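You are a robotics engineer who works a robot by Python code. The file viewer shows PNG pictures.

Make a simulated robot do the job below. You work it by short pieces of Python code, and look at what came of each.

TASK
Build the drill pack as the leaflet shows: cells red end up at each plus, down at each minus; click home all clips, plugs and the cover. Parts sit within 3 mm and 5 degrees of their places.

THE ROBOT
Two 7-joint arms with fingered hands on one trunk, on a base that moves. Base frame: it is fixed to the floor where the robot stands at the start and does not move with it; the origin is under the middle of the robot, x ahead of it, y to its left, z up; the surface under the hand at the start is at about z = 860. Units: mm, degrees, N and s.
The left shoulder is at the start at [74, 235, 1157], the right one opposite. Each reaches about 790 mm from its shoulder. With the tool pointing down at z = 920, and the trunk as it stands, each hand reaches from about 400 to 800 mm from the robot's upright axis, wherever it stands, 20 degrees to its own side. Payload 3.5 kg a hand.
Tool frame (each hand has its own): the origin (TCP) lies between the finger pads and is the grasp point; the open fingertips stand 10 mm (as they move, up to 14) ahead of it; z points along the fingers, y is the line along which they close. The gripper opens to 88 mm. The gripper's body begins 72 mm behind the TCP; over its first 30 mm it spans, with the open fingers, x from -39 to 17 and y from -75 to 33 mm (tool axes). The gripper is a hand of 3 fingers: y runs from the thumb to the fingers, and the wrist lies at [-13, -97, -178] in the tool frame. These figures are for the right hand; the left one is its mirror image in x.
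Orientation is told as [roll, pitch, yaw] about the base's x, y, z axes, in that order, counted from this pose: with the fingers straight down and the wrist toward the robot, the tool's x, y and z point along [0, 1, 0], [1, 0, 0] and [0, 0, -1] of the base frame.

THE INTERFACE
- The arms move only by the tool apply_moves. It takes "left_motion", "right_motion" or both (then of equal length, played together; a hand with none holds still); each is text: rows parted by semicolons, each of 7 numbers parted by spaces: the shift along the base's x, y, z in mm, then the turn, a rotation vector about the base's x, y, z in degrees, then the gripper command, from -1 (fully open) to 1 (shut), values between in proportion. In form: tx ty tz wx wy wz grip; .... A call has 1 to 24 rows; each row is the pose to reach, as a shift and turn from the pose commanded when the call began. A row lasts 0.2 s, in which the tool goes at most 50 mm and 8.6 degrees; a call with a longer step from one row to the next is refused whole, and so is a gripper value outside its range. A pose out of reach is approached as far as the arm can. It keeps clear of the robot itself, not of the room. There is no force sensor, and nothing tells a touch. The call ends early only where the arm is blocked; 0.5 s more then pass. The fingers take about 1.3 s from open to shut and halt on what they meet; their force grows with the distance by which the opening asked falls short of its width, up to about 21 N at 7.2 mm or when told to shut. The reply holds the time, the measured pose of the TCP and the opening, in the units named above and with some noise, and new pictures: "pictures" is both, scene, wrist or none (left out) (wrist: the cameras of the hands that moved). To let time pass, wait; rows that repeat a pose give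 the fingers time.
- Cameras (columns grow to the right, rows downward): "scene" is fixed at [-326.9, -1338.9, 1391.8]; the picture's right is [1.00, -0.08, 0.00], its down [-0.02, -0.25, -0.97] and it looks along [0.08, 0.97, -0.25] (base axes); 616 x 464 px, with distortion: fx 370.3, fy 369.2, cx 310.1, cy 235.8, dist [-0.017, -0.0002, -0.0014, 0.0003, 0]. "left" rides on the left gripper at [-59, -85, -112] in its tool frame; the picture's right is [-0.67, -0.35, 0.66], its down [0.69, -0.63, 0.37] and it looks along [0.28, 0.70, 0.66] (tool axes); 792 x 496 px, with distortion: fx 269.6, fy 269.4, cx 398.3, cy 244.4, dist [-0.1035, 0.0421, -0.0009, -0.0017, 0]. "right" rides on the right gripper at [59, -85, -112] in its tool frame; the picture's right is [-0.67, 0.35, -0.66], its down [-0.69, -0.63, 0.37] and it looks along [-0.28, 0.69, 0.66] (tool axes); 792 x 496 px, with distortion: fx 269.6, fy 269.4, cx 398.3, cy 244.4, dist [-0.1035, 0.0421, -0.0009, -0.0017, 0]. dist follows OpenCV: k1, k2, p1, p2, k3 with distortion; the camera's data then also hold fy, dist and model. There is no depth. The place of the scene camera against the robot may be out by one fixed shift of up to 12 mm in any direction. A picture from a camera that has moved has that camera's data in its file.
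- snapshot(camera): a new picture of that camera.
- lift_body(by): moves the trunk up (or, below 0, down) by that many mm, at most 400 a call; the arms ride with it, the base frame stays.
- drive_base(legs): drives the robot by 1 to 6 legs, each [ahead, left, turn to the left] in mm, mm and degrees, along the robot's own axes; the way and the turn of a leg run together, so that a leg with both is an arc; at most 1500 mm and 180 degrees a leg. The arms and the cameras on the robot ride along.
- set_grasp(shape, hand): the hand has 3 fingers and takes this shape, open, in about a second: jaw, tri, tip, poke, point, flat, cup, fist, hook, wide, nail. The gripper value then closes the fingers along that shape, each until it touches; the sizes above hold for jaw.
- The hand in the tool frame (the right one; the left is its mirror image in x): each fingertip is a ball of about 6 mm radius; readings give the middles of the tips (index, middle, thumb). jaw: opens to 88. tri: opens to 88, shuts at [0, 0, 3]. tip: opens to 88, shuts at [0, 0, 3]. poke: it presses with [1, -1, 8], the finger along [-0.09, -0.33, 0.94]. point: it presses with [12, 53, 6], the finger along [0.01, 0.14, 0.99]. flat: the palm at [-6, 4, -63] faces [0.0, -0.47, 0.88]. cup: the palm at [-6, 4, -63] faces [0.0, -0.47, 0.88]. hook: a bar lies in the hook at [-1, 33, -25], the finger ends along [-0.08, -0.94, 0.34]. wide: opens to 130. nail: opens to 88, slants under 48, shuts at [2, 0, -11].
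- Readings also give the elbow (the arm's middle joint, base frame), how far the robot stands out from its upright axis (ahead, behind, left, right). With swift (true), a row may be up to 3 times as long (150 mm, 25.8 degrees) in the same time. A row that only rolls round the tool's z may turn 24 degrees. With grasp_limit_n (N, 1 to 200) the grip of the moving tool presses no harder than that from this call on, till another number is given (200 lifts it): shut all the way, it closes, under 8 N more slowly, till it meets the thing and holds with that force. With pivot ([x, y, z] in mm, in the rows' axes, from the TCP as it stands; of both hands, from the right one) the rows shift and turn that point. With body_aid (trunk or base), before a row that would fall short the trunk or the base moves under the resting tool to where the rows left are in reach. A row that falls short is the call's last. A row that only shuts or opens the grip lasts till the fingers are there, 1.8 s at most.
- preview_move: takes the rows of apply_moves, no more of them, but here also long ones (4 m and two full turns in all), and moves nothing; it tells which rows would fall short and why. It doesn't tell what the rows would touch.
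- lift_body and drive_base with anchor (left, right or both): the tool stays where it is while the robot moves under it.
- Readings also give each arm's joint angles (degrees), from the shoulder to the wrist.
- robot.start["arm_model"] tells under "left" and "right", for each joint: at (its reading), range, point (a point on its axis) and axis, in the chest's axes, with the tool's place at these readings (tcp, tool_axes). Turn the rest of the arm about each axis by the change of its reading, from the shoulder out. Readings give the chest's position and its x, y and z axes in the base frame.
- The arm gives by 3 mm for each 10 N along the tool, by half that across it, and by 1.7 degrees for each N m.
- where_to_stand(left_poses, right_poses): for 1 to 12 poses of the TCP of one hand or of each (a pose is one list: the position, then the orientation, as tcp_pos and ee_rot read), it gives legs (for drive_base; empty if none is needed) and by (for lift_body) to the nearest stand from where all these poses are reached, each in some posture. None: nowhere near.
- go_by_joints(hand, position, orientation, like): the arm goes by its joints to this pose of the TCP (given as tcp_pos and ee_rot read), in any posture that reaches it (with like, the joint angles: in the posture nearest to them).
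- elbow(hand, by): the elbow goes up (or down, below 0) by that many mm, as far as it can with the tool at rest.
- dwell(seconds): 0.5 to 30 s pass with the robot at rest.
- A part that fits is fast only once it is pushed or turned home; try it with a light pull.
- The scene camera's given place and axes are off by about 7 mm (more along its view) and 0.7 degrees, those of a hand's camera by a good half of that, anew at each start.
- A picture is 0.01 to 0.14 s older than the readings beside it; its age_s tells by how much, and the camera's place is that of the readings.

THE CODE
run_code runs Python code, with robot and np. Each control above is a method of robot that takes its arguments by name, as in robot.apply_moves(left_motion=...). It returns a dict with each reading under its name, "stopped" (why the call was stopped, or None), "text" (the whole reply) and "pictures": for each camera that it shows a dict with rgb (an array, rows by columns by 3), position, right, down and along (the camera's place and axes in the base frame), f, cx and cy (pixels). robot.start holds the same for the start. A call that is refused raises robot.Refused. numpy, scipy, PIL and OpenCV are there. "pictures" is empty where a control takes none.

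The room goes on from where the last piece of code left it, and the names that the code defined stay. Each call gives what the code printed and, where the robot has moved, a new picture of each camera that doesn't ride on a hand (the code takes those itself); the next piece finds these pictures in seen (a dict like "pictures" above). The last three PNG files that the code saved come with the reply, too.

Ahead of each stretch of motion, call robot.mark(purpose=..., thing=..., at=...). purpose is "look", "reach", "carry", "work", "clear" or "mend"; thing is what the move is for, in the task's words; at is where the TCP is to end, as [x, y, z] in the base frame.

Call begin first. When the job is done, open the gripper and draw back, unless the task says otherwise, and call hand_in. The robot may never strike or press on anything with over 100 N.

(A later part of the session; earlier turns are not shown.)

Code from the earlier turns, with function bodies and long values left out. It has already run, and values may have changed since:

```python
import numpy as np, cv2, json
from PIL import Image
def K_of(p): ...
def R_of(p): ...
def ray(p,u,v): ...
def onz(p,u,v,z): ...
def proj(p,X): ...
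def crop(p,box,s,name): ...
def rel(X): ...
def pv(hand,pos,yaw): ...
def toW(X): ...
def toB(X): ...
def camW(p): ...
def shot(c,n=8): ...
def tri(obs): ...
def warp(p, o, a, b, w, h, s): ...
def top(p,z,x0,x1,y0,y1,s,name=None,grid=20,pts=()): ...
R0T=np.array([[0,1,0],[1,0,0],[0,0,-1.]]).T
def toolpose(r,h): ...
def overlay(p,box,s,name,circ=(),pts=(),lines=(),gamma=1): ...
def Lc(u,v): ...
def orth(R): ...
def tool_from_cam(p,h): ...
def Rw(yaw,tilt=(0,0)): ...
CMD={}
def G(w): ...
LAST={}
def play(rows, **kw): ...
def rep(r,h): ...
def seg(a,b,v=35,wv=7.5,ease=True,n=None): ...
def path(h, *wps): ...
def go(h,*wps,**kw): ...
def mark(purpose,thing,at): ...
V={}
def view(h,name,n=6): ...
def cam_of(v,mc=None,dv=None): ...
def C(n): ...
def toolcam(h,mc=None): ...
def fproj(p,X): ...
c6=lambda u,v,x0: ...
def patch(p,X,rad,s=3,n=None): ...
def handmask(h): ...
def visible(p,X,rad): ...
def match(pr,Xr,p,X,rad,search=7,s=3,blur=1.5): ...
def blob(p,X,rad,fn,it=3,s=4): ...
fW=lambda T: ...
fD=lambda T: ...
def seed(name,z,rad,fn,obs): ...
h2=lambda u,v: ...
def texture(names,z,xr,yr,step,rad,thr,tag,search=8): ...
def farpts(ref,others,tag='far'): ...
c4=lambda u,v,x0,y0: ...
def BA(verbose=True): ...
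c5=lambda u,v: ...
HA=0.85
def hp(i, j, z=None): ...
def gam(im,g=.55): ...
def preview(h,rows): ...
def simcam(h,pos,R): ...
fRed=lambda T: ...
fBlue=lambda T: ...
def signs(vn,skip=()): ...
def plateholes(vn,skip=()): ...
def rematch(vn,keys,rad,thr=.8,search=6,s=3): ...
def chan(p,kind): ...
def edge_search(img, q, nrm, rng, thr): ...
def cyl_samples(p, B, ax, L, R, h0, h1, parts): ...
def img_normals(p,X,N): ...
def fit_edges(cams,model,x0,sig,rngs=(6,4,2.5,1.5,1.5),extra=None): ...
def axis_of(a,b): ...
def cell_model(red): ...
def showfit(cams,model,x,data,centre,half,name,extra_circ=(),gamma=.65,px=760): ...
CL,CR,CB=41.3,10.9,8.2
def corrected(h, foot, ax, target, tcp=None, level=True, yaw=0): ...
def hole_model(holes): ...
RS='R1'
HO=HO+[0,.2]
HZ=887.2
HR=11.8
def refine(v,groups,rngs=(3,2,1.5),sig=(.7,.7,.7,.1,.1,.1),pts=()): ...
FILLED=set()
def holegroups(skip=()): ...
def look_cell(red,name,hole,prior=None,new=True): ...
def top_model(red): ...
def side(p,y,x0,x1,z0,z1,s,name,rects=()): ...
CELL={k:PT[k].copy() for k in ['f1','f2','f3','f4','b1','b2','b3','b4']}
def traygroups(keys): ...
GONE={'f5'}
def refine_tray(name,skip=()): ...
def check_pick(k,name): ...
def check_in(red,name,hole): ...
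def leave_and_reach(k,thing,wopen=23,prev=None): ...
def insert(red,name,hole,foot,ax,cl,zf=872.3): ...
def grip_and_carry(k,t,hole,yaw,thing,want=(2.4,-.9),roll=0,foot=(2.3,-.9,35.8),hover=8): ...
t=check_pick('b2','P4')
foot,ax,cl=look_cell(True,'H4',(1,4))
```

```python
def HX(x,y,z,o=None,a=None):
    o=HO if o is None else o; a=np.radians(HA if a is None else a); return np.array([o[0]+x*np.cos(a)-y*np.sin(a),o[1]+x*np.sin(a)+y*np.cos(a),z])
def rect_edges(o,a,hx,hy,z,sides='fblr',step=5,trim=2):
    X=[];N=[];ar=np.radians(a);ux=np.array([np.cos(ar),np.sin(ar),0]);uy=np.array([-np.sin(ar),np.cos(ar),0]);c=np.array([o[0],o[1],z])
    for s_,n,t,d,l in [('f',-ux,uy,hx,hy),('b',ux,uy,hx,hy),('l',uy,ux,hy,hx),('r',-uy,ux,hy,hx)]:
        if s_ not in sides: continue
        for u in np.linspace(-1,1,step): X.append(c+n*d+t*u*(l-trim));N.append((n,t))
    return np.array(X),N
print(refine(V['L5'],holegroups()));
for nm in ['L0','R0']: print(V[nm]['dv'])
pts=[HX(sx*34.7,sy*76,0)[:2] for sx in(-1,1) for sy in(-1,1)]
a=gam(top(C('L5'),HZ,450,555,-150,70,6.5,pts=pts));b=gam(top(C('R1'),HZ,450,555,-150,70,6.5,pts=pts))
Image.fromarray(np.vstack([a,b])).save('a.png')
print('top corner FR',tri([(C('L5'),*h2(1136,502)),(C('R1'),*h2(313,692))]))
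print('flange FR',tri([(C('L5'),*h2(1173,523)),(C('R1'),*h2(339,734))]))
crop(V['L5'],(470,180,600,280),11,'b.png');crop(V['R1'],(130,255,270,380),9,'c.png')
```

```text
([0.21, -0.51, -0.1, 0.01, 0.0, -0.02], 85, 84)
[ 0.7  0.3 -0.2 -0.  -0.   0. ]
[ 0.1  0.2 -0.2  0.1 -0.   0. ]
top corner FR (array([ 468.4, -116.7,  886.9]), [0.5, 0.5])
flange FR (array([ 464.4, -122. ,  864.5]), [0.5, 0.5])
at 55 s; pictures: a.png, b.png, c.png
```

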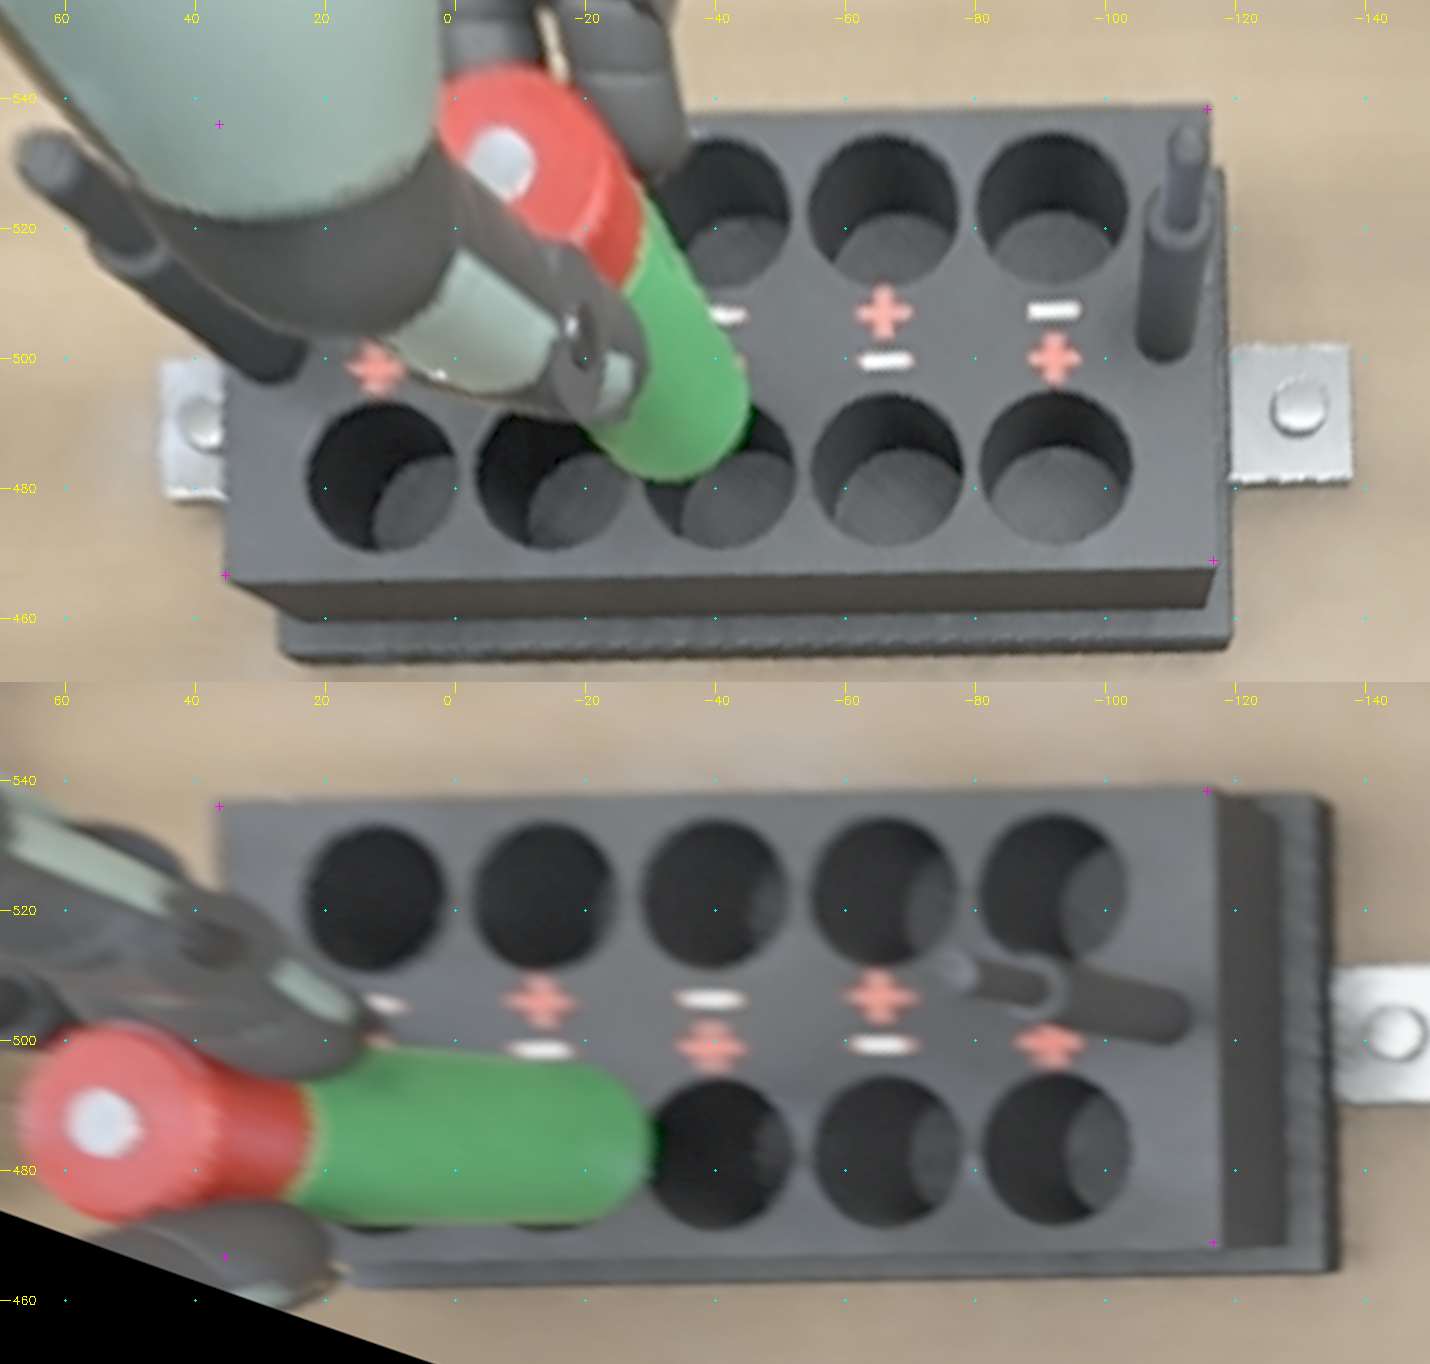

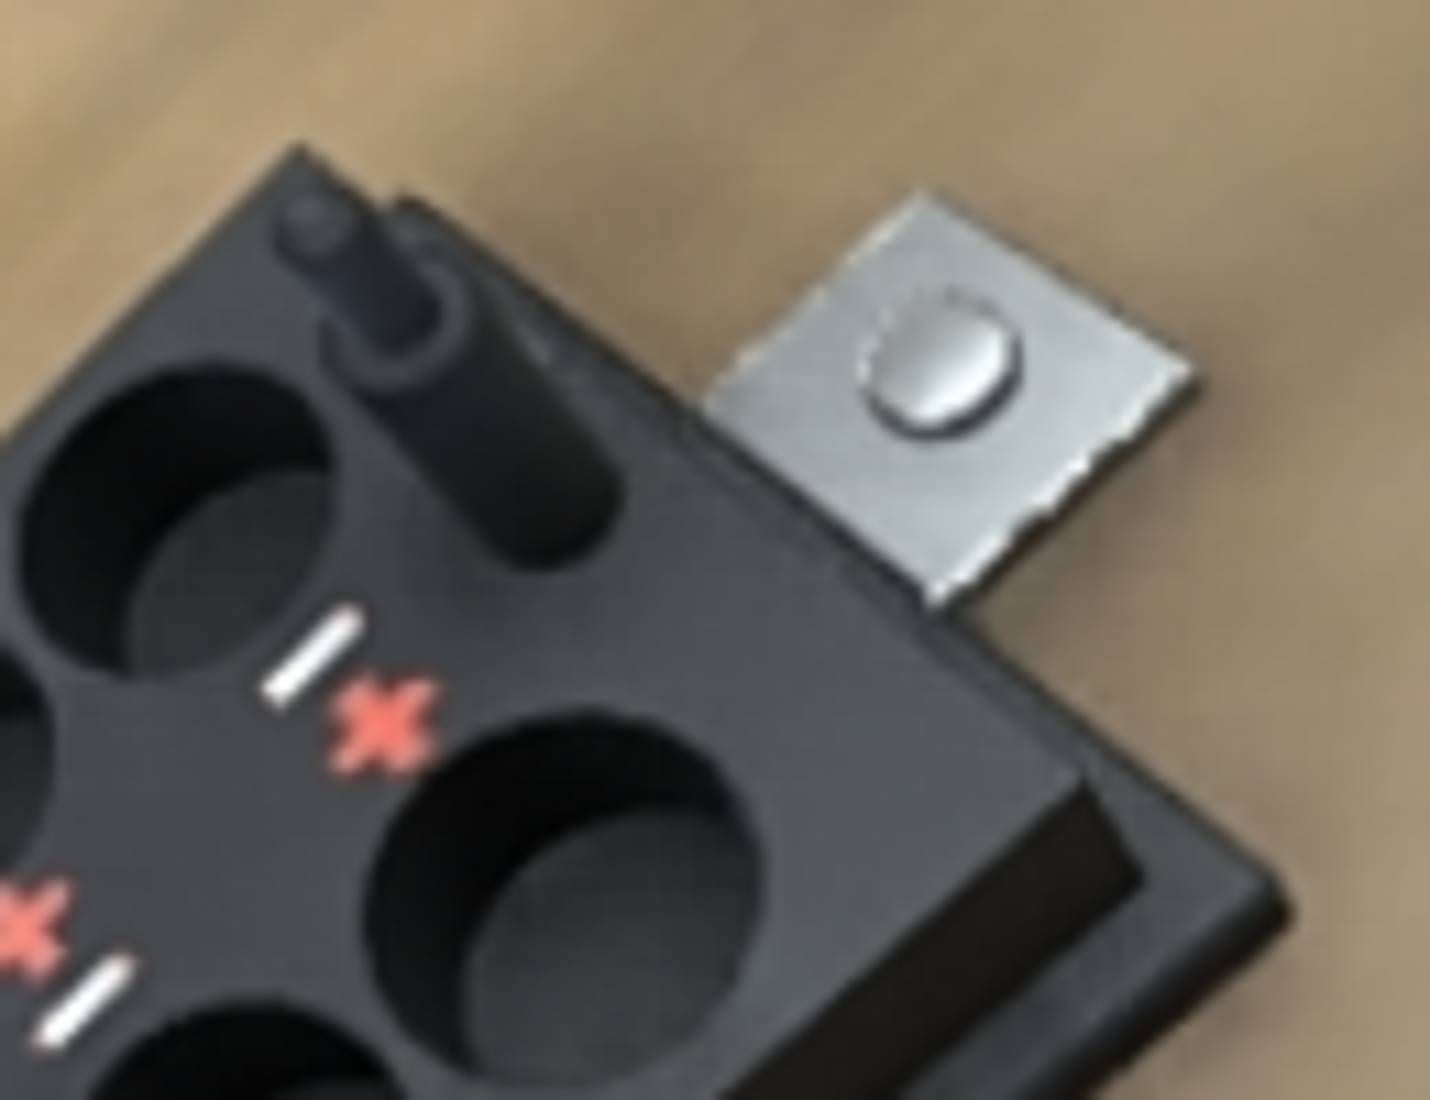

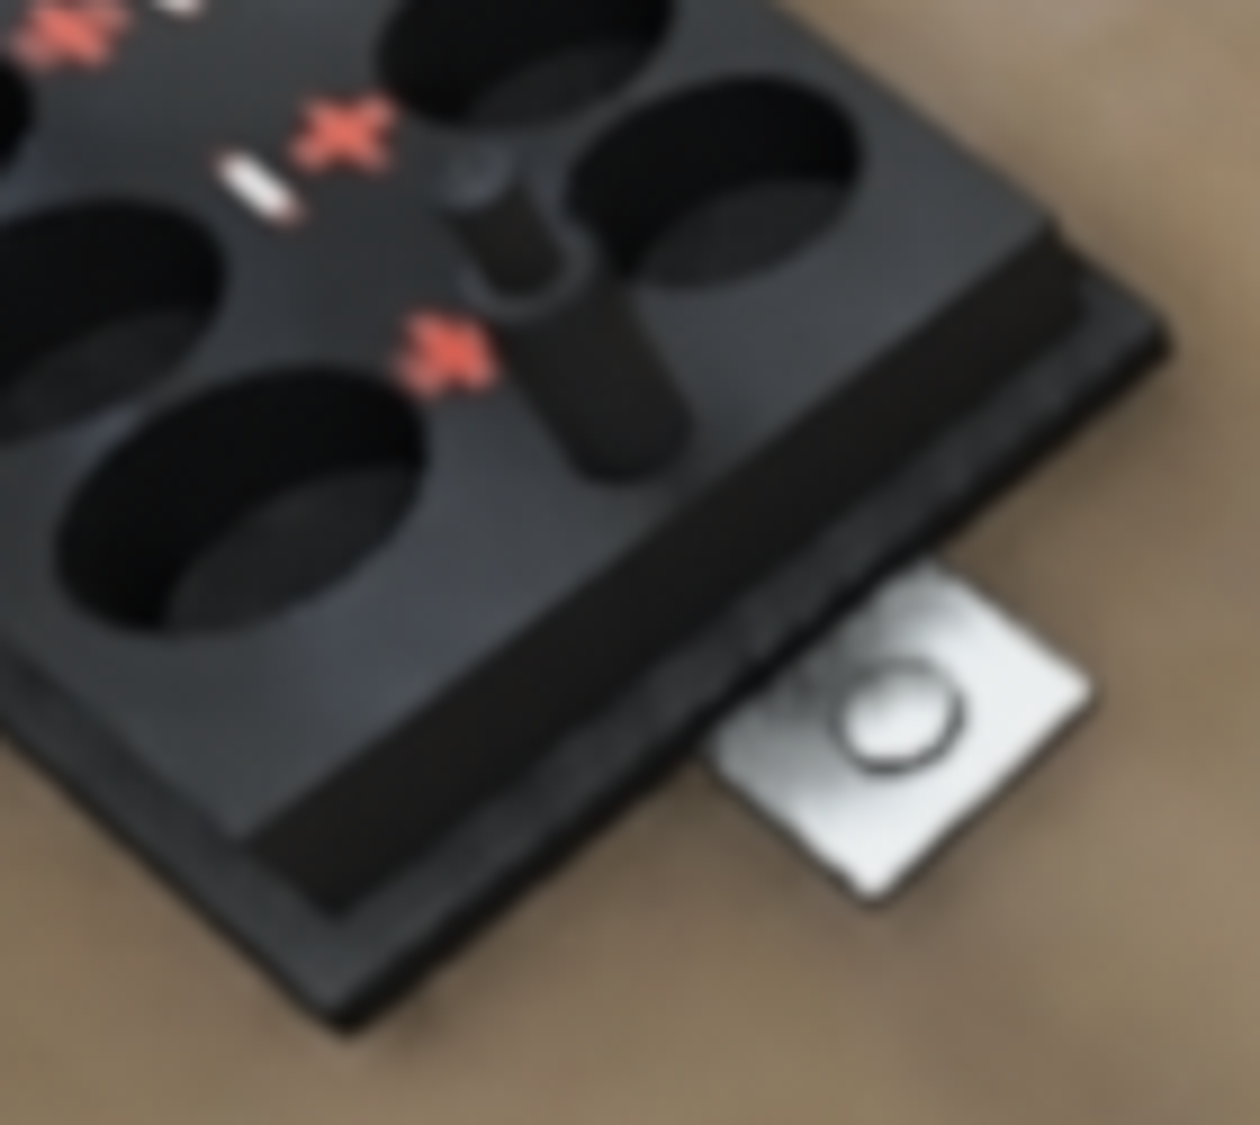

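```python
def holder_model(x,p=None):
    hx,hy,fx,fy,zt,ty,tx,tz=x
    g=[(*rect_edges(HO,HA,hx,hy,HZ,'f',14),'lum',1,3),(*rect_edges(HO,HA,hx,hy,HZ,'b',14),'lum',-1,5),
       (*rect_edges(HO,HA,fx,fy,zt,'f',14),'lum',-1,5)]
    X,N=rect_edges(HO,HA,fx,fy,zt,'r',14); keep=[i for i in range(14) if abs(i-6.5)>3]
    g.append((X[keep],[N[i] for i in keep],'lum',-1,5) if p is not None and p['position'][1]<-125 else (*rect_edges(HX(0,-(fy+ty)/2,0)[:2],HA,tx,(ty-fy)/2,tz,'b',5),'lum',1,8))
    g.append((*rect_edges(HX(0,-(fy+ty)/2,0)[:2],HA,tx,(ty-fy)/2,tz,'fr',5),'lum',1,8))
    if p is not None and p['position'][1]<-125: g.append((*rect_edges(HO,HA,hx,hy,HZ,'r',10),'lum',1,3))
    return g
cams=[C(n) for n in ['L5','R1','H3','H4','RH4','L6','H2']]
HP,sd,n,data=fit_edges(cams,holder_model,[35.4,76.6,40.5,81.5,861,103,12,864],np.array([1,1,2,2,1,3,2,2]),rngs=(4,2.5,1.5,1.5));print(HP.round(2).tolist(),sd,n)
showfit([C('H4'),C('R1')],holder_model,HP,None,HX(0,-50,875),60,'a.png')
_hg=holegroups
def holegroups(skip=(),p=None):
    hs=[hp(i,j) for i in(-1,1) for j in range(1,6) if (i,j) not in FILLED and (i,j) not in skip]
    return (hole_model(hs)([0,0,0,HR],None) if hs else [])+holder_model(HP,p)
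def look_cell(red,name,hole,prior=None,new=True):
    if new:
        view('left',name,4);view('right','R'+name,4)
    p=V[name];q=V['R'+name];q['tool']=V[RS]['tool'];q['dv']=V[RS]['dv'].copy();p['dv']=np.array([-.4,1,0,0,0,0.])
    a=refine(p,holegroups([hole],p),sig=(1,1.2,1,.1,.1,.1));b=refine(q,holegroups([hole],q),rngs=(1.5,1.5))
    cl,cr=cam_of(p),cam_of(q); m=cell_model(red)
    if prior is None: prior=np.array([2.5,-1,36.])
    f0=cl['tcp']+cl['Rt']@prior; a0=cl['Rt']@np.array([.03,0,-1])
    x,sd,n,data=fit_edges([cl,cr],m,[*f0,np.degrees(a0[0]),np.degrees(a0[1])],np.array([4,4,3,6,6]))
    print(a,b);print('foot',x[:3],'off',x[:3]-hp(*hole),'tilt',x[3:],n,'tcp',cl['tcp'],'in tool',cl['Rt'].T@(x[:3]-cl['tcp']))
    showfit([cl,cr],m,x,data,x[:3]+[0,0,15],45,'c.png',[(hp(*hole),HR,[0,0,1])])
    return x[:3],axis_of(*x[3:5]),cl
look_cell(True,'H4b',(1,4),new=False)
print(preview('left',path('left',dict(d=[0,0,60]),dict(p=[485,-95,960],yaw=22),dict(p=[485,-95,905]))))
```

```text
[35.68, 77.1, 41.08, 82.35, 863.75, 102.76, 11.48, 865.78] [0.  0.1 0.  0.1 0.1 0.1 0.  0.1] (369, 342)
([-1.43, 1.48, 0.01, 0.0, 0.13, -0.08], 145, 124) ([-0.94, -1.12, 0.62, 0.07, 0.0, -0.12], 136, 131)
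foot [523.4 -66.6 889.4] off [ 0.6 -0.7  2.2] tilt [0.1 0. ] (100, 95) tcp [524.5 -70.1 926.2] in tool [ 1.9 -1.4 36.9]
every row is in reach
at 55 s; pictures: scene, a.png, c.png
```

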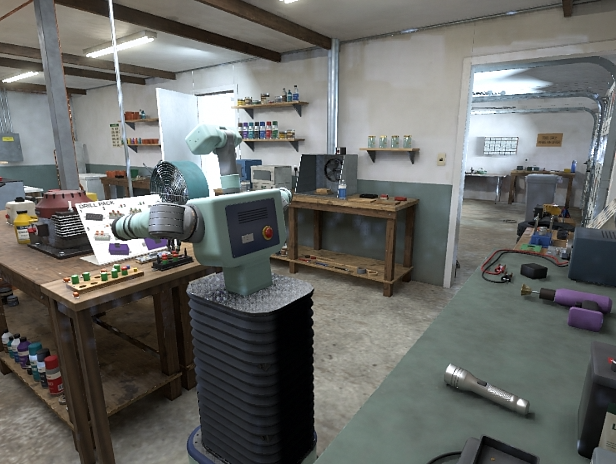

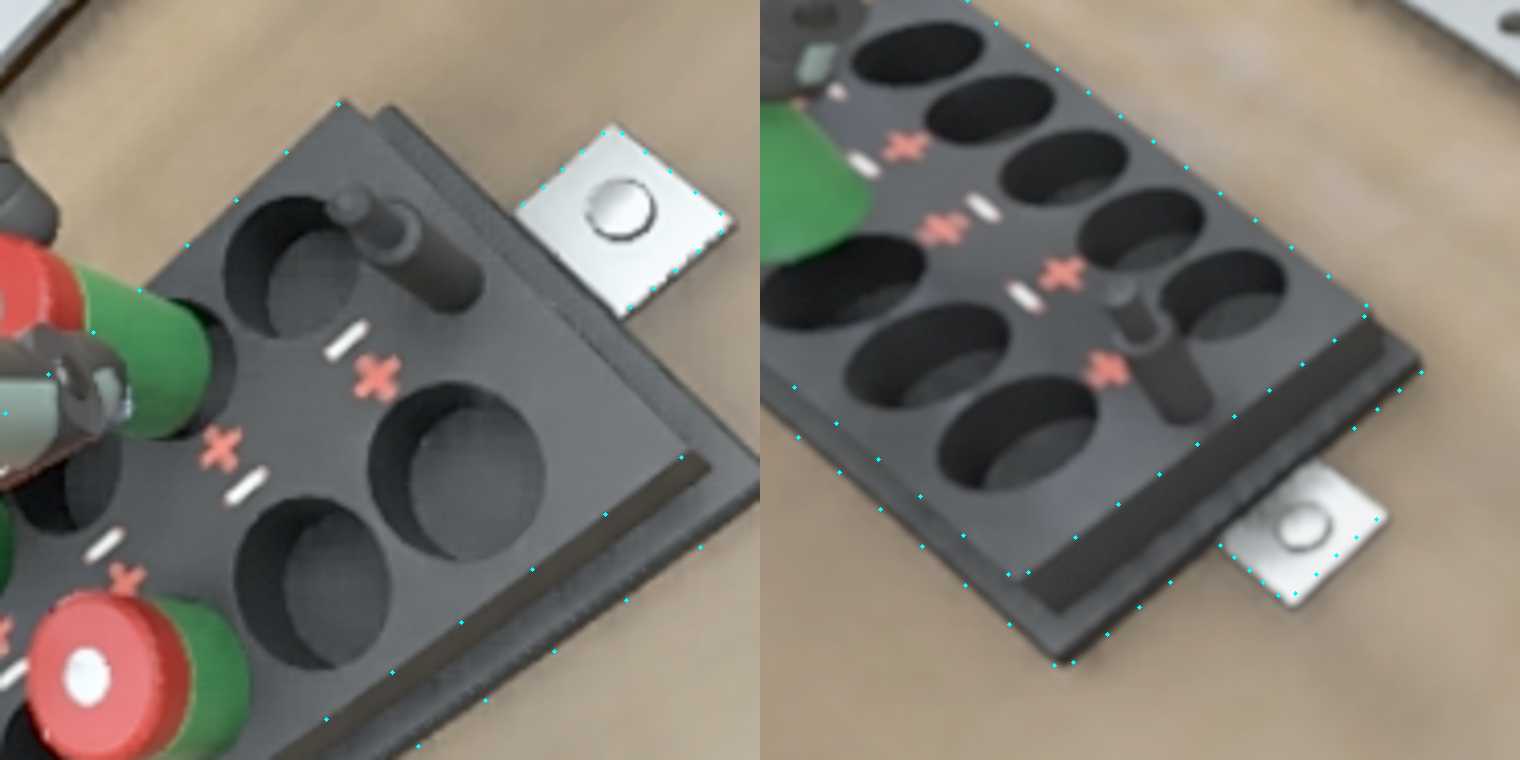

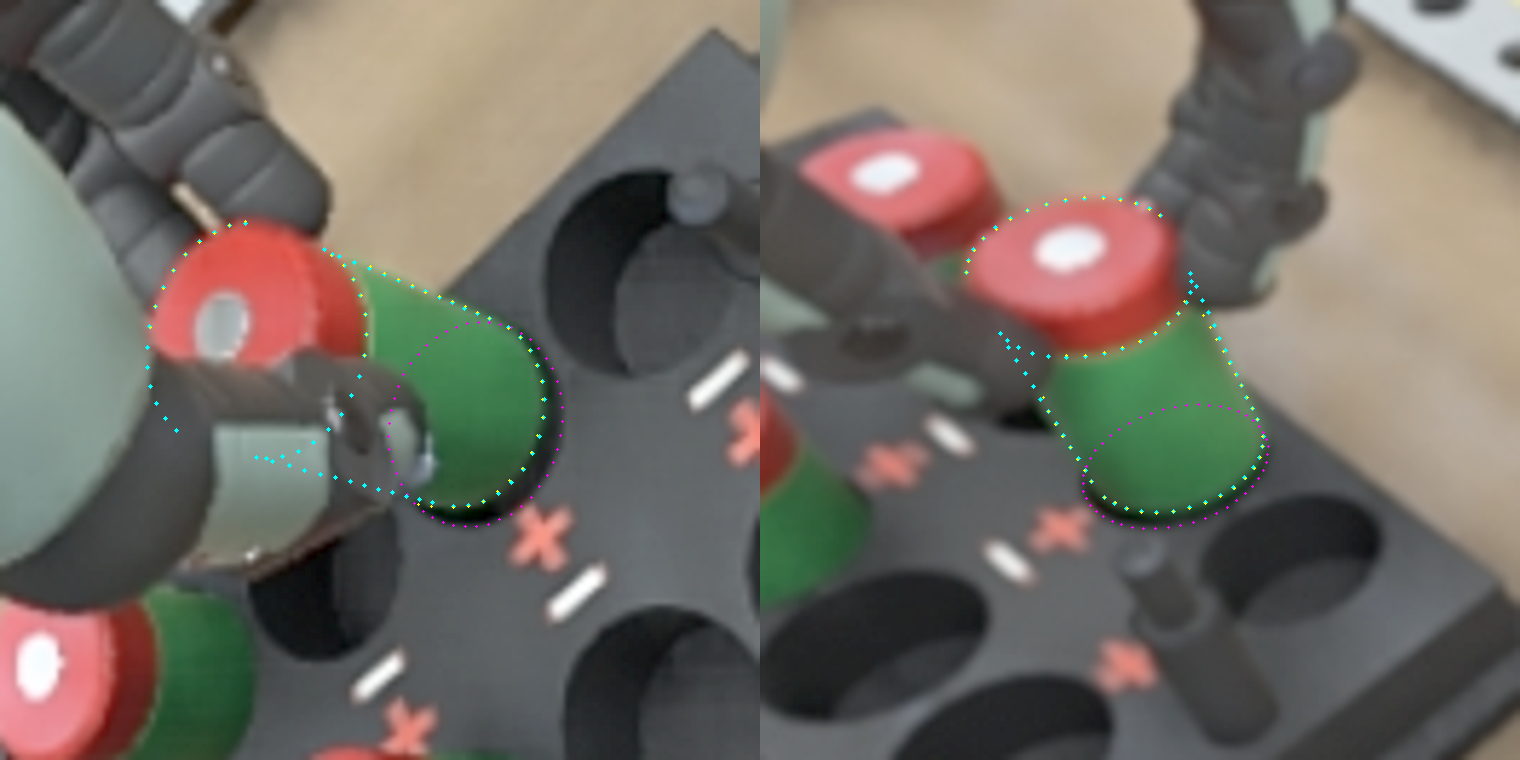

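```python
leave_and_reach('f1','red-up cell');t=check_pick('f1','P5')
grip_and_carry('f1',t,(-1,5),22,'red-up cell',roll=2,foot=(2.0,-1.1,36.2))
foot,ax,cl=look_cell(True,'H5',(-1,5))
crop(V['RH5'],(0,100,400,400),3,'a.png')
```

```text
t 57.0 left cmd [524.7 -70.  937.6] meas [525.6 -70.7 940.6] [ 2.3 -0.3 -0.2] w 22.6 [[-4.6, 16.3, 2.8], [8.9, 17.6, 3.0], [0.2, -18.5, 2.0]]
t 59.5 left cmd [502.1 176.2 901.8] meas [501.7 176.2 903.4] [ 0.1 -0.2 -0.1] w 33.6 [[-5.0, 22.1, 3.8], [8.8, 23.9, 2.9], [-0.2, -23.8, 1.9]]
([-0.37, 0.07, 0.16, -0.1, 0.03, 0.01], 50, 33)
cell [500.6 178.7 908.8] was [500.6 178.9 908.8] tcp [501.  177.5 903.5] in tool [ 1.2 -0.4 -5.3]
t 60.8 left cmd [502.4 175.2 901.8] meas [502.6 178.  903.6] [ 0.1 -0.2 -0.1] w 16.5 [[-5.5, 11.8, 3.0], [9.7, 13.1, 3.1], [-0.2, -17.1, 2.2]]
t 64.0 left cmd [485.9 -95.5 929.1] meas [485.7 -95.5 930.6] [ 2.   0.1 21.8] w 13.9 [[-4.3, 10.4, 3.0], [9.3, 13.0, 3.2], [0.2, -15.0, 1.9]]
([-0.81, 0.8, 1.08, 0.01, -0.02, 0.03], 62, 57) ([-0.81, -0.91, 0.55, 0.01, 0.06, -0.07], 75, 72)
foot [480.5 -89.4 893.9] off [-2.7  3.   6.7] tilt [ 2.2 -2.6] (92, 89) tcp [484.8 -94.3 930.5] in tool [ 4.8 -2.2 36.8]
at 64 s; pictures: scene, b.png, c.png, a.png
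```

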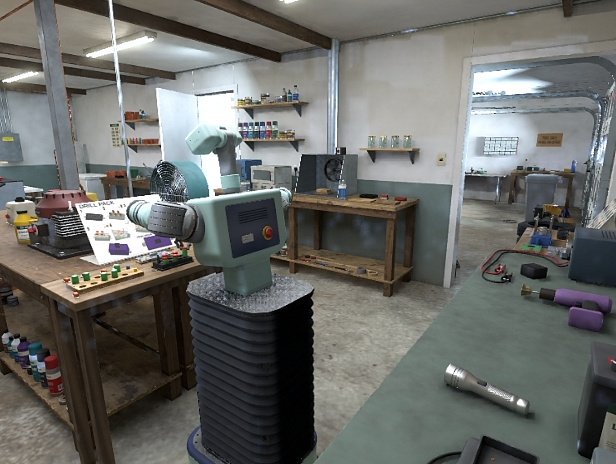

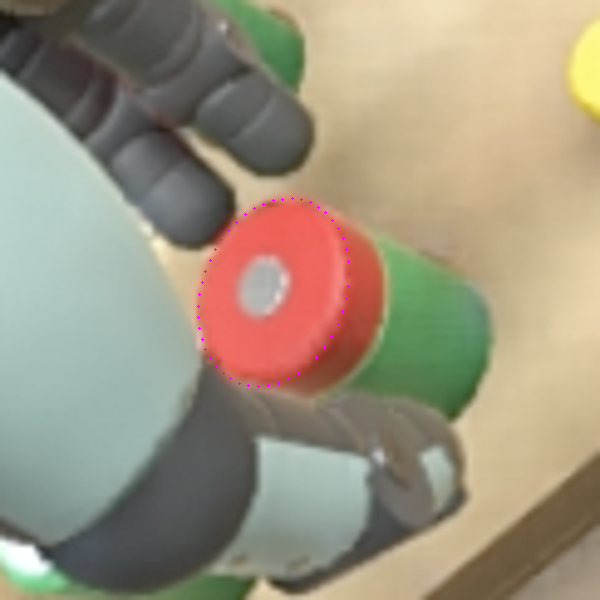

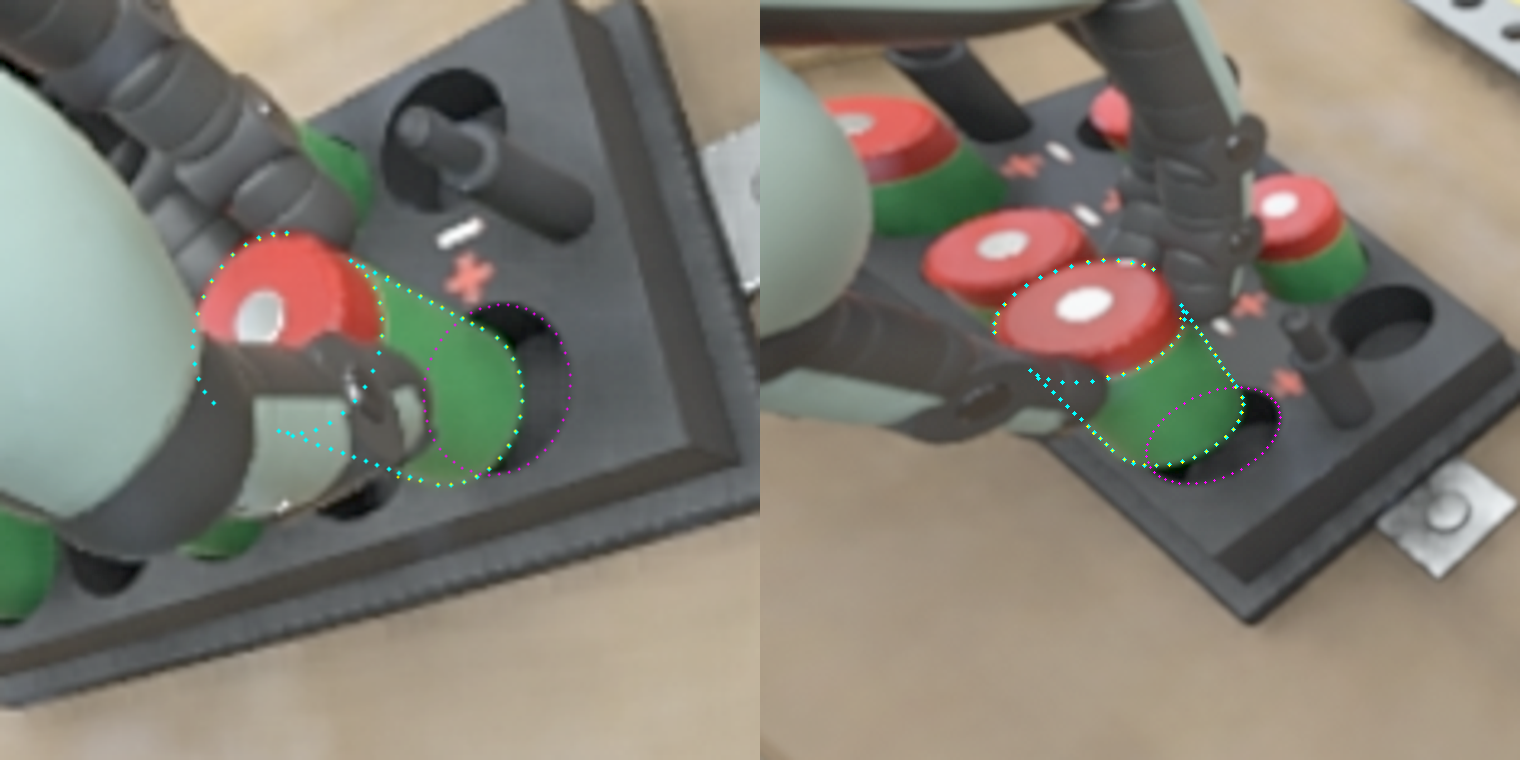

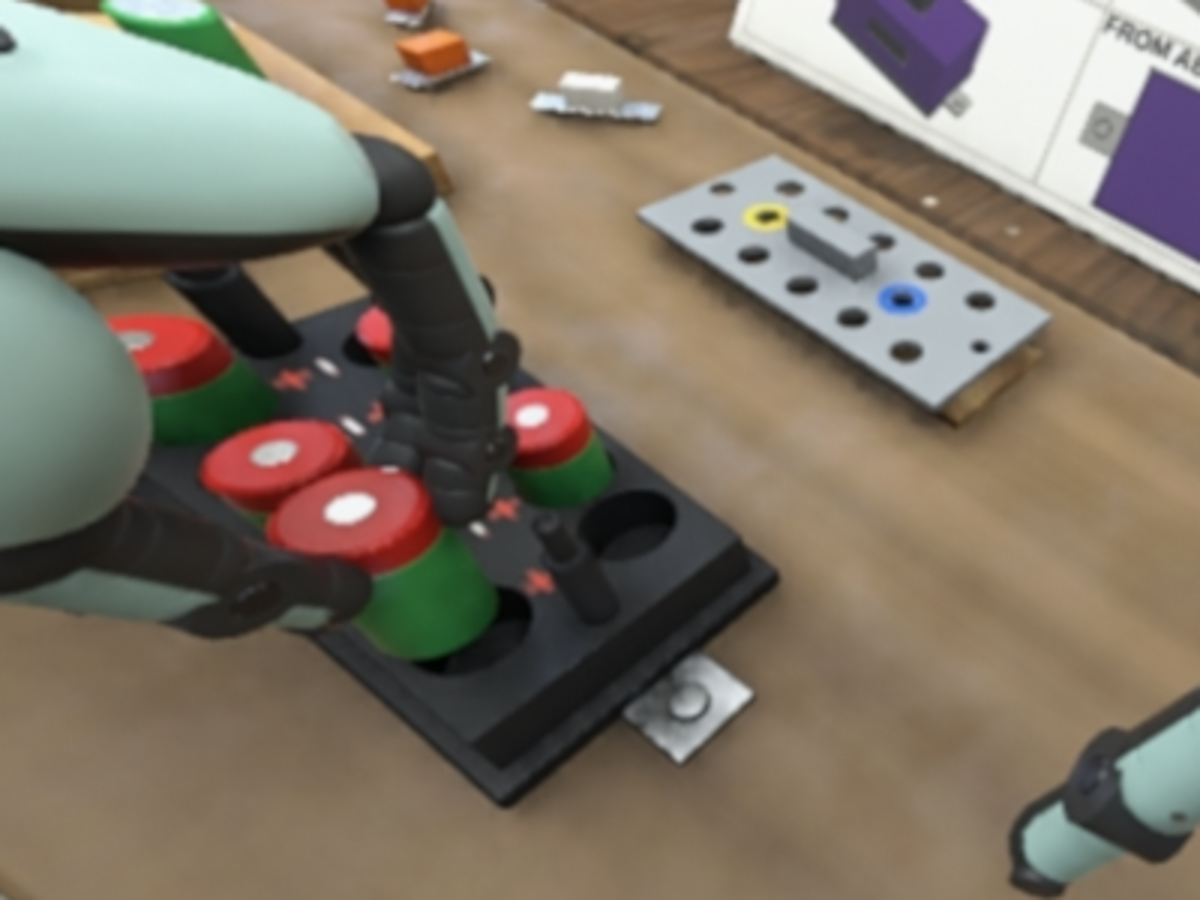

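```python
def check_in(red,name,hole):
    p=view('left',name,3);q=view('right','R'+name,3);q['tool']=V[RS]['tool'];q['dv']=V[RS]['dv'].copy();p['dv']=np.array([-.4,1,0,0,0,0.])
    refine(p,holegroups(p=p));cl,cr=cam_of(p),cam_of(q)
    x,sd,n,data=fit_edges([cl,cr],top_model(red),[*hp(*hole,914),0,0],np.array([3,3,3,3,3]));print('top',x,'off',x[:3]-hp(*hole),n,cl['tcp'])
    showfit([cl,cr],top_model(red),x,data,x[:3]-[0,0,10],55,'a.png',px=600)
    return x
insert(True,'H5',(-1,5),foot,ax,cl)
```

```text
t 64.8 left cmd [487.1 -96.8 925.2] meas [485.7 -96.5 927.2] [-1.2 -1.  21.9] w 13.6 [[-4.3, 10.4, 3.0], [9.3, 13.0, 3.2], [0.2, -15.0, 1.9]]
([-0.32, 1.25, 0.77, 0.02, 0.01, -0.03], 64, 58) ([-0.81, -0.82, 0.64, 0.03, 0.04, -0.03], 79, 72)
foot [482.8 -92.5 890.4] off [-0.3 -0.   3.2] tilt [-0.2 -0.1] (97, 95) tcp [485.6 -95.8 927.3] in tool [ 4.9 -2.1 36.8]
t 66.1 left cmd [487.4 -96.8 907.1] meas [485.8 -97.7 908.8] [-1.2 -1.  21.9] w 13.6 [[-4.3, 10.4, 3.0], [9.3, 13.0, 3.2], [0.2, -15.0, 1.9]]
top [482.8 -91.7 912.7   0.6  -2.4] off [-0.3  0.7 25.5] (40, 35) [485.3 -95.9 909.2]
at 66 s; pictures: scene, c.png, a.png
```

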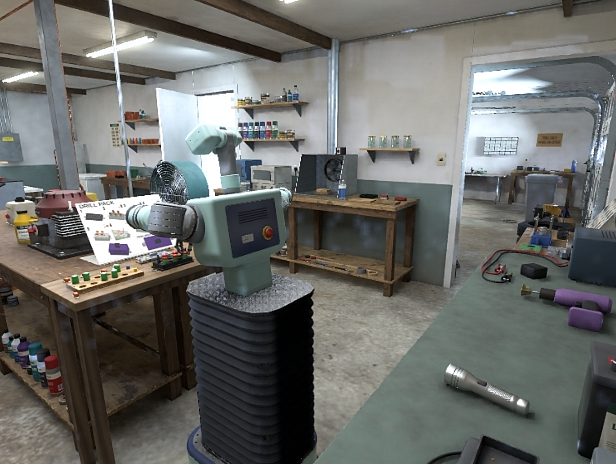

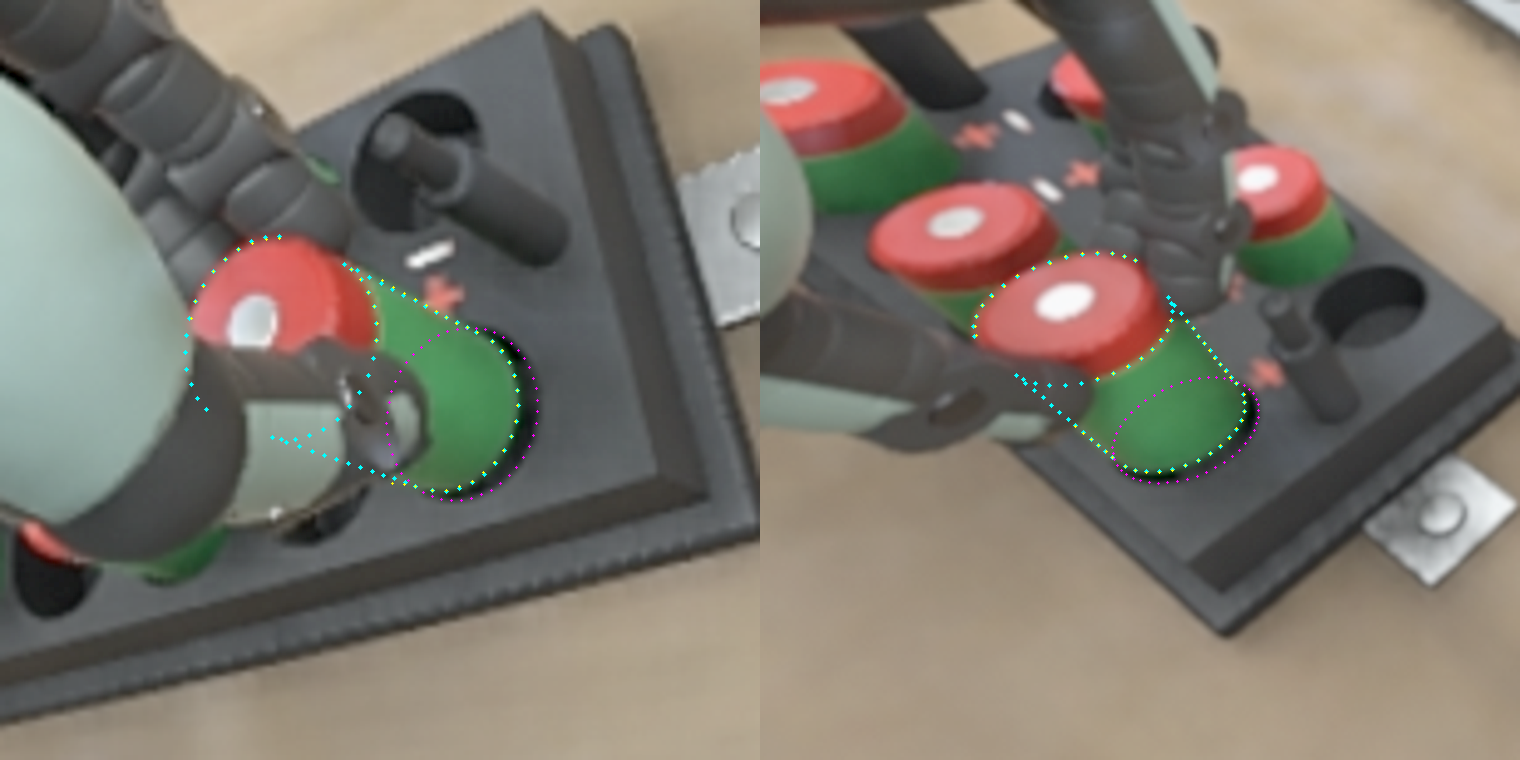

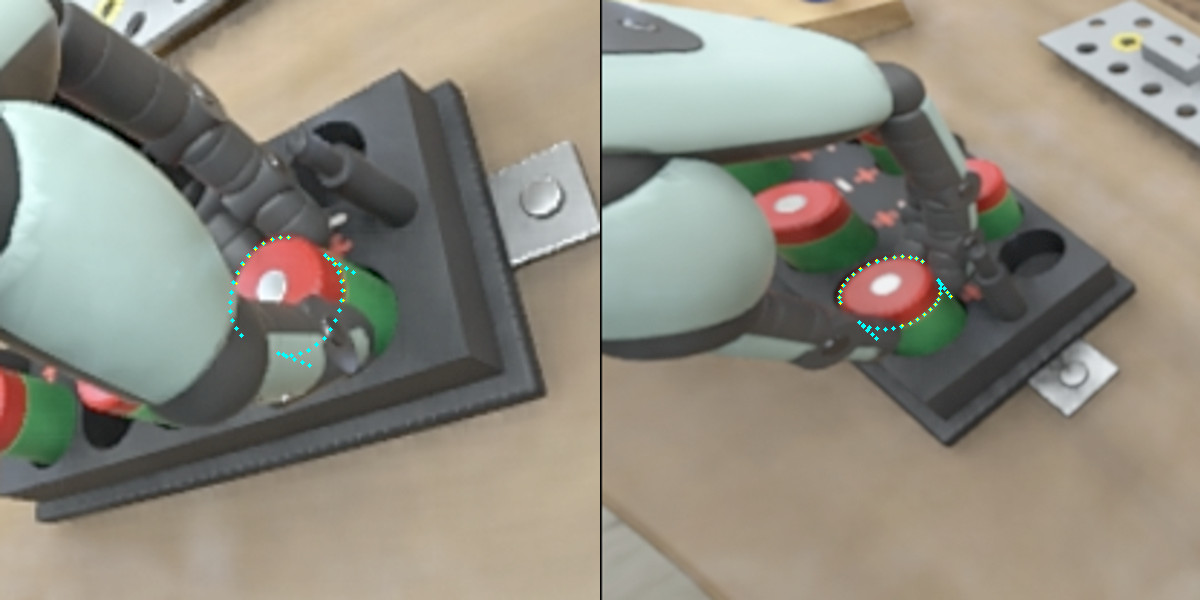

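```python
def hidden(p,X,skip=()):
    o=p['position'];h=np.zeros(len(X),bool)
    for ij in FILLED:
        if ij in skip: continue
        c=hp(*ij)
        for z in np.arange(888,914.1,1.):
            t=(z-X[:,2])/(o[2]-X[:,2]); Q=X+t[:,None]*(o-X); h|=(t>0)&(np.hypot(Q[:,0]-c[0],Q[:,1]-c[1])<12.3)
    return h
def masked(model,x0,cams,skip=()):
    keep={id(p):[~hidden(p,g[0],skip) for g in model(x0,p)] for p in cams}
    def m(x,p):
        return [(g[0][k],[n for n,kk in zip(g[1],k) if kk],*g[2:]) for g,k in zip(model(x,p),keep[id(p)]) if k.any()]
    return m
def vis_groups(groups,p):
    out=[]
    for g in groups:
        k=~hidden(p,g[0])
        if k.any(): out.append((g[0][k],[n for n,kk in zip(g[1],k) if kk],*g[2:]))
    return out
def pair(name,groups_fn,new=True,h='left'):
    if new:
        view('left',name,4);view('right','R'+name,4)
    p=V[name];q=V['R'+name];q['tool']=V[RS]['tool'];q['dv']=V[RS]['dv'].copy();p['dv']=np.array([-.4,1,0,0,0,0.])
    a=refine(p,groups_fn(cam_of(p)),sig=(1,1.2,1,.1,.1,.1));b=refine(q,groups_fn(cam_of(q)),rngs=(1.5,1.5));print(a,b)
    return cam_of(p),cam_of(q)
def look_cell(red,name,hole,prior=None,new=True,ax0=None):
    cl,cr=pair(name,lambda p:vis_groups(holegroups([hole],p),p),new)
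    tight=prior is not None
    if prior is None: prior=np.array([2.5,-1,36.])
    f0=cl['tcp']+cl['Rt']@prior; a0=cl['Rt']@(np.array([.03,0,-1]) if ax0 is None else ax0)
    x0=np.array([*f0,np.degrees(a0[0]),np.degrees(a0[1])]); m=masked(cell_model(red),x0,[cl,cr])
    x,sd,n,data=fit_edges([cl,cr],m,x0,np.array([.5,.5,.4,1,1]) if tight else np.array([4,4,3,6,6]),rngs=(2,1.5,1.5) if tight else (6,4,2.5,1.5,1.5))
    print('foot',x[:3],'off',x[:3]-hp(*hole),'tilt',x[3:],n,'tcp',cl['tcp'],'in tool',cl['Rt'].T@(x[:3]-cl['tcp']))
    showfit([cl,cr],m,x,data,x[:3]+[0,0,15],45,'c.png',[(hp(*hole),HR,[0,0,1])])
    return x[:3],axis_of(*x[3:5]),cl
def grip_and_carry(k,t,hole,yaw,thing,want=(2.4,-.9),roll=1,foot=(2.4,-1.1,36.2),hover=30):
    dx,dy=t[1]-want[1],t[0]-want[0]
    assert abs(dx)<3 and abs(dy)<3.5
    if np.hypot(dx,dy)>.9: go('left',dict(d=[.8*dx,.8*dy,0],w=27,n=1),dict(w=0,n=1),grasp_limit_n=14)
    else: go('left',dict(w=0,n=1),grasp_limit_n=14)
    GONE.add(k); assert 12<LAST['r']['left_gripper_width']<22
    R=Rw(yaw,(roll,0)); tg=hp(*hole,HZ+hover)-R.as_matrix()@R0T@np.array(foot)-np.array([-.8,.6,1.8]); p0=CMD['left']['p']
    mark('carry',thing,tg-[0,0,hover+15])
    dirn=(tg-p0)*[1,1,0];dirn/=np.linalg.norm(dirn);zc=974
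    a=p0+28*dirn;a[2]=zc-4;b=tg-18*dirn;b[2]=zc;c=tg-2*dirn;c[2]=zc-8
    go('left',dict(d=[0,0,20],n=2),dict(p=p0+3*dirn+[0,0,52],n=1),dict(p=a,n=1),dict(p=b,R=R,v=45,),dict(p=c,n=1),dict(p=tg,n=1))
leave_and_reach('b5','red-down cell',prev='red-up cell');t=check_pick('b5','P6')
```

```text
t 68.0 left cmd [487.4 -96.8 937.1] meas [486.2 -96.4 938.1] [-1.2 -1.  21.9] w 22.8 [[-4.8, 17.2, 3.3], [8.9, 17.7, 3.1], [-0.1, -17.8, 2.4]]
t 71.9 left cmd [555.2 336.6 901.8] meas [556.  335.6 903.2] [-0.2  0.  -0. ] w 34.1 [[-4.5, 22.7, 4.6], [9.8, 22.0, 3.1], [0.5, -24.1, 2.0]]
([-0.13, 0.02, -0.53, 0.06, 0.01, -0.08], 68, 55)
cell [552.9 341.8 909. ] was [553.7 339.3 909. ] tcp [554.5 335.5 903.7] in tool [ 6.3 -1.6 -5.3]
at 72 s; pictures: scene, b.png
```

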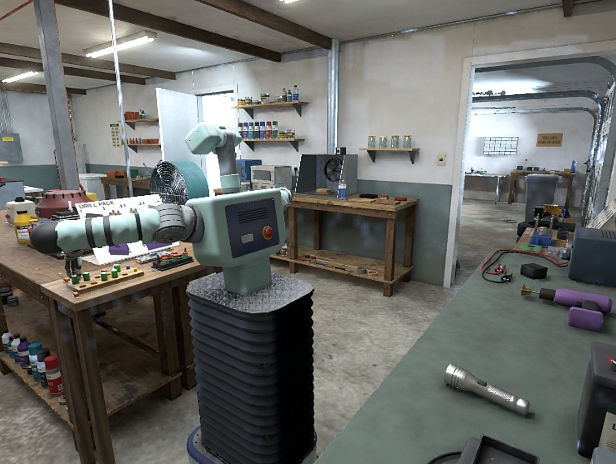

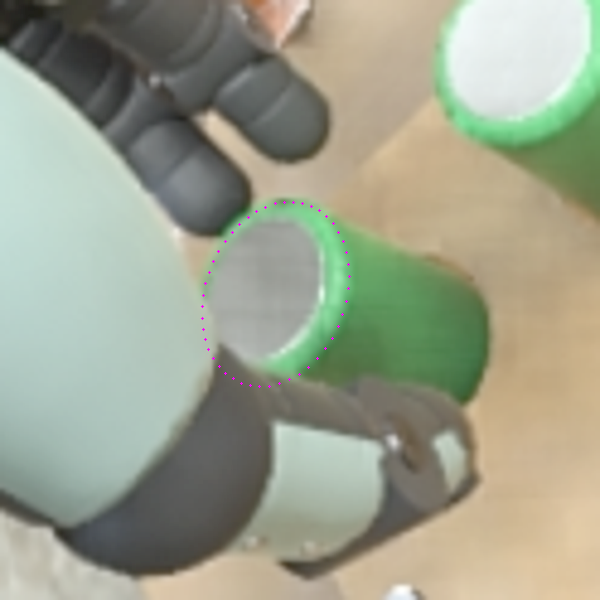

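```python
def check_pick(k,name):
    view('left',name,4);print(refine_tray(name,[k]));c=C(name);t=c['Rt'].T@(CELL[k]-c['tcp']);print('in tool',t)
    showfit([c],None,None,None,CELL[k]-[0,0,8],40,'b.png',[(CELL[k]-[0,0,1.],CR,[0,0,1])],px=600)
    return t
c=C('P6');t=c['Rt'].T@(CELL['b5']-c['tcp'])
grip_and_carry('b5',t,(1,1),0,'red-down cell')
foot,ax,cl=look_cell(False,'H6',(1,1))
```

```text
t 73.4 left cmd [555.3 337.7 901.8] meas [555.4 337.7 904.1] [-0.2  0.  -0. ] w 17.4 [[-5.7, 10.8, 3.0], [11.1, 13.2, 2.7], [-0.3, -15.5, 1.6]]
t 77.0 left cmd [523.5   8.5 951.6] meas [524.5   8.7 953.8] [ 0.6  0.  -0. ] w 13.9 [[-5.9, 8.2, 3.2], [11.1, 13.2, 2.7], [-0.9, -14.1, 2.0]]
([0.64, 0.77, 0.38, -0.03, 0.0, -0.11], 139, 123) ([-1.01, -0.88, 0.62, 0.02, -0.02, -0.13], 85, 84)
foot [521.3  13.7 918.7] off [-0.3  1.5 31.5] tilt [1.6 0.2] (102, 96) tcp [523.2   8.8 954.3] in tool [ 4.4 -1.9 35.7]
at 77 s; pictures: scene, c.png
```

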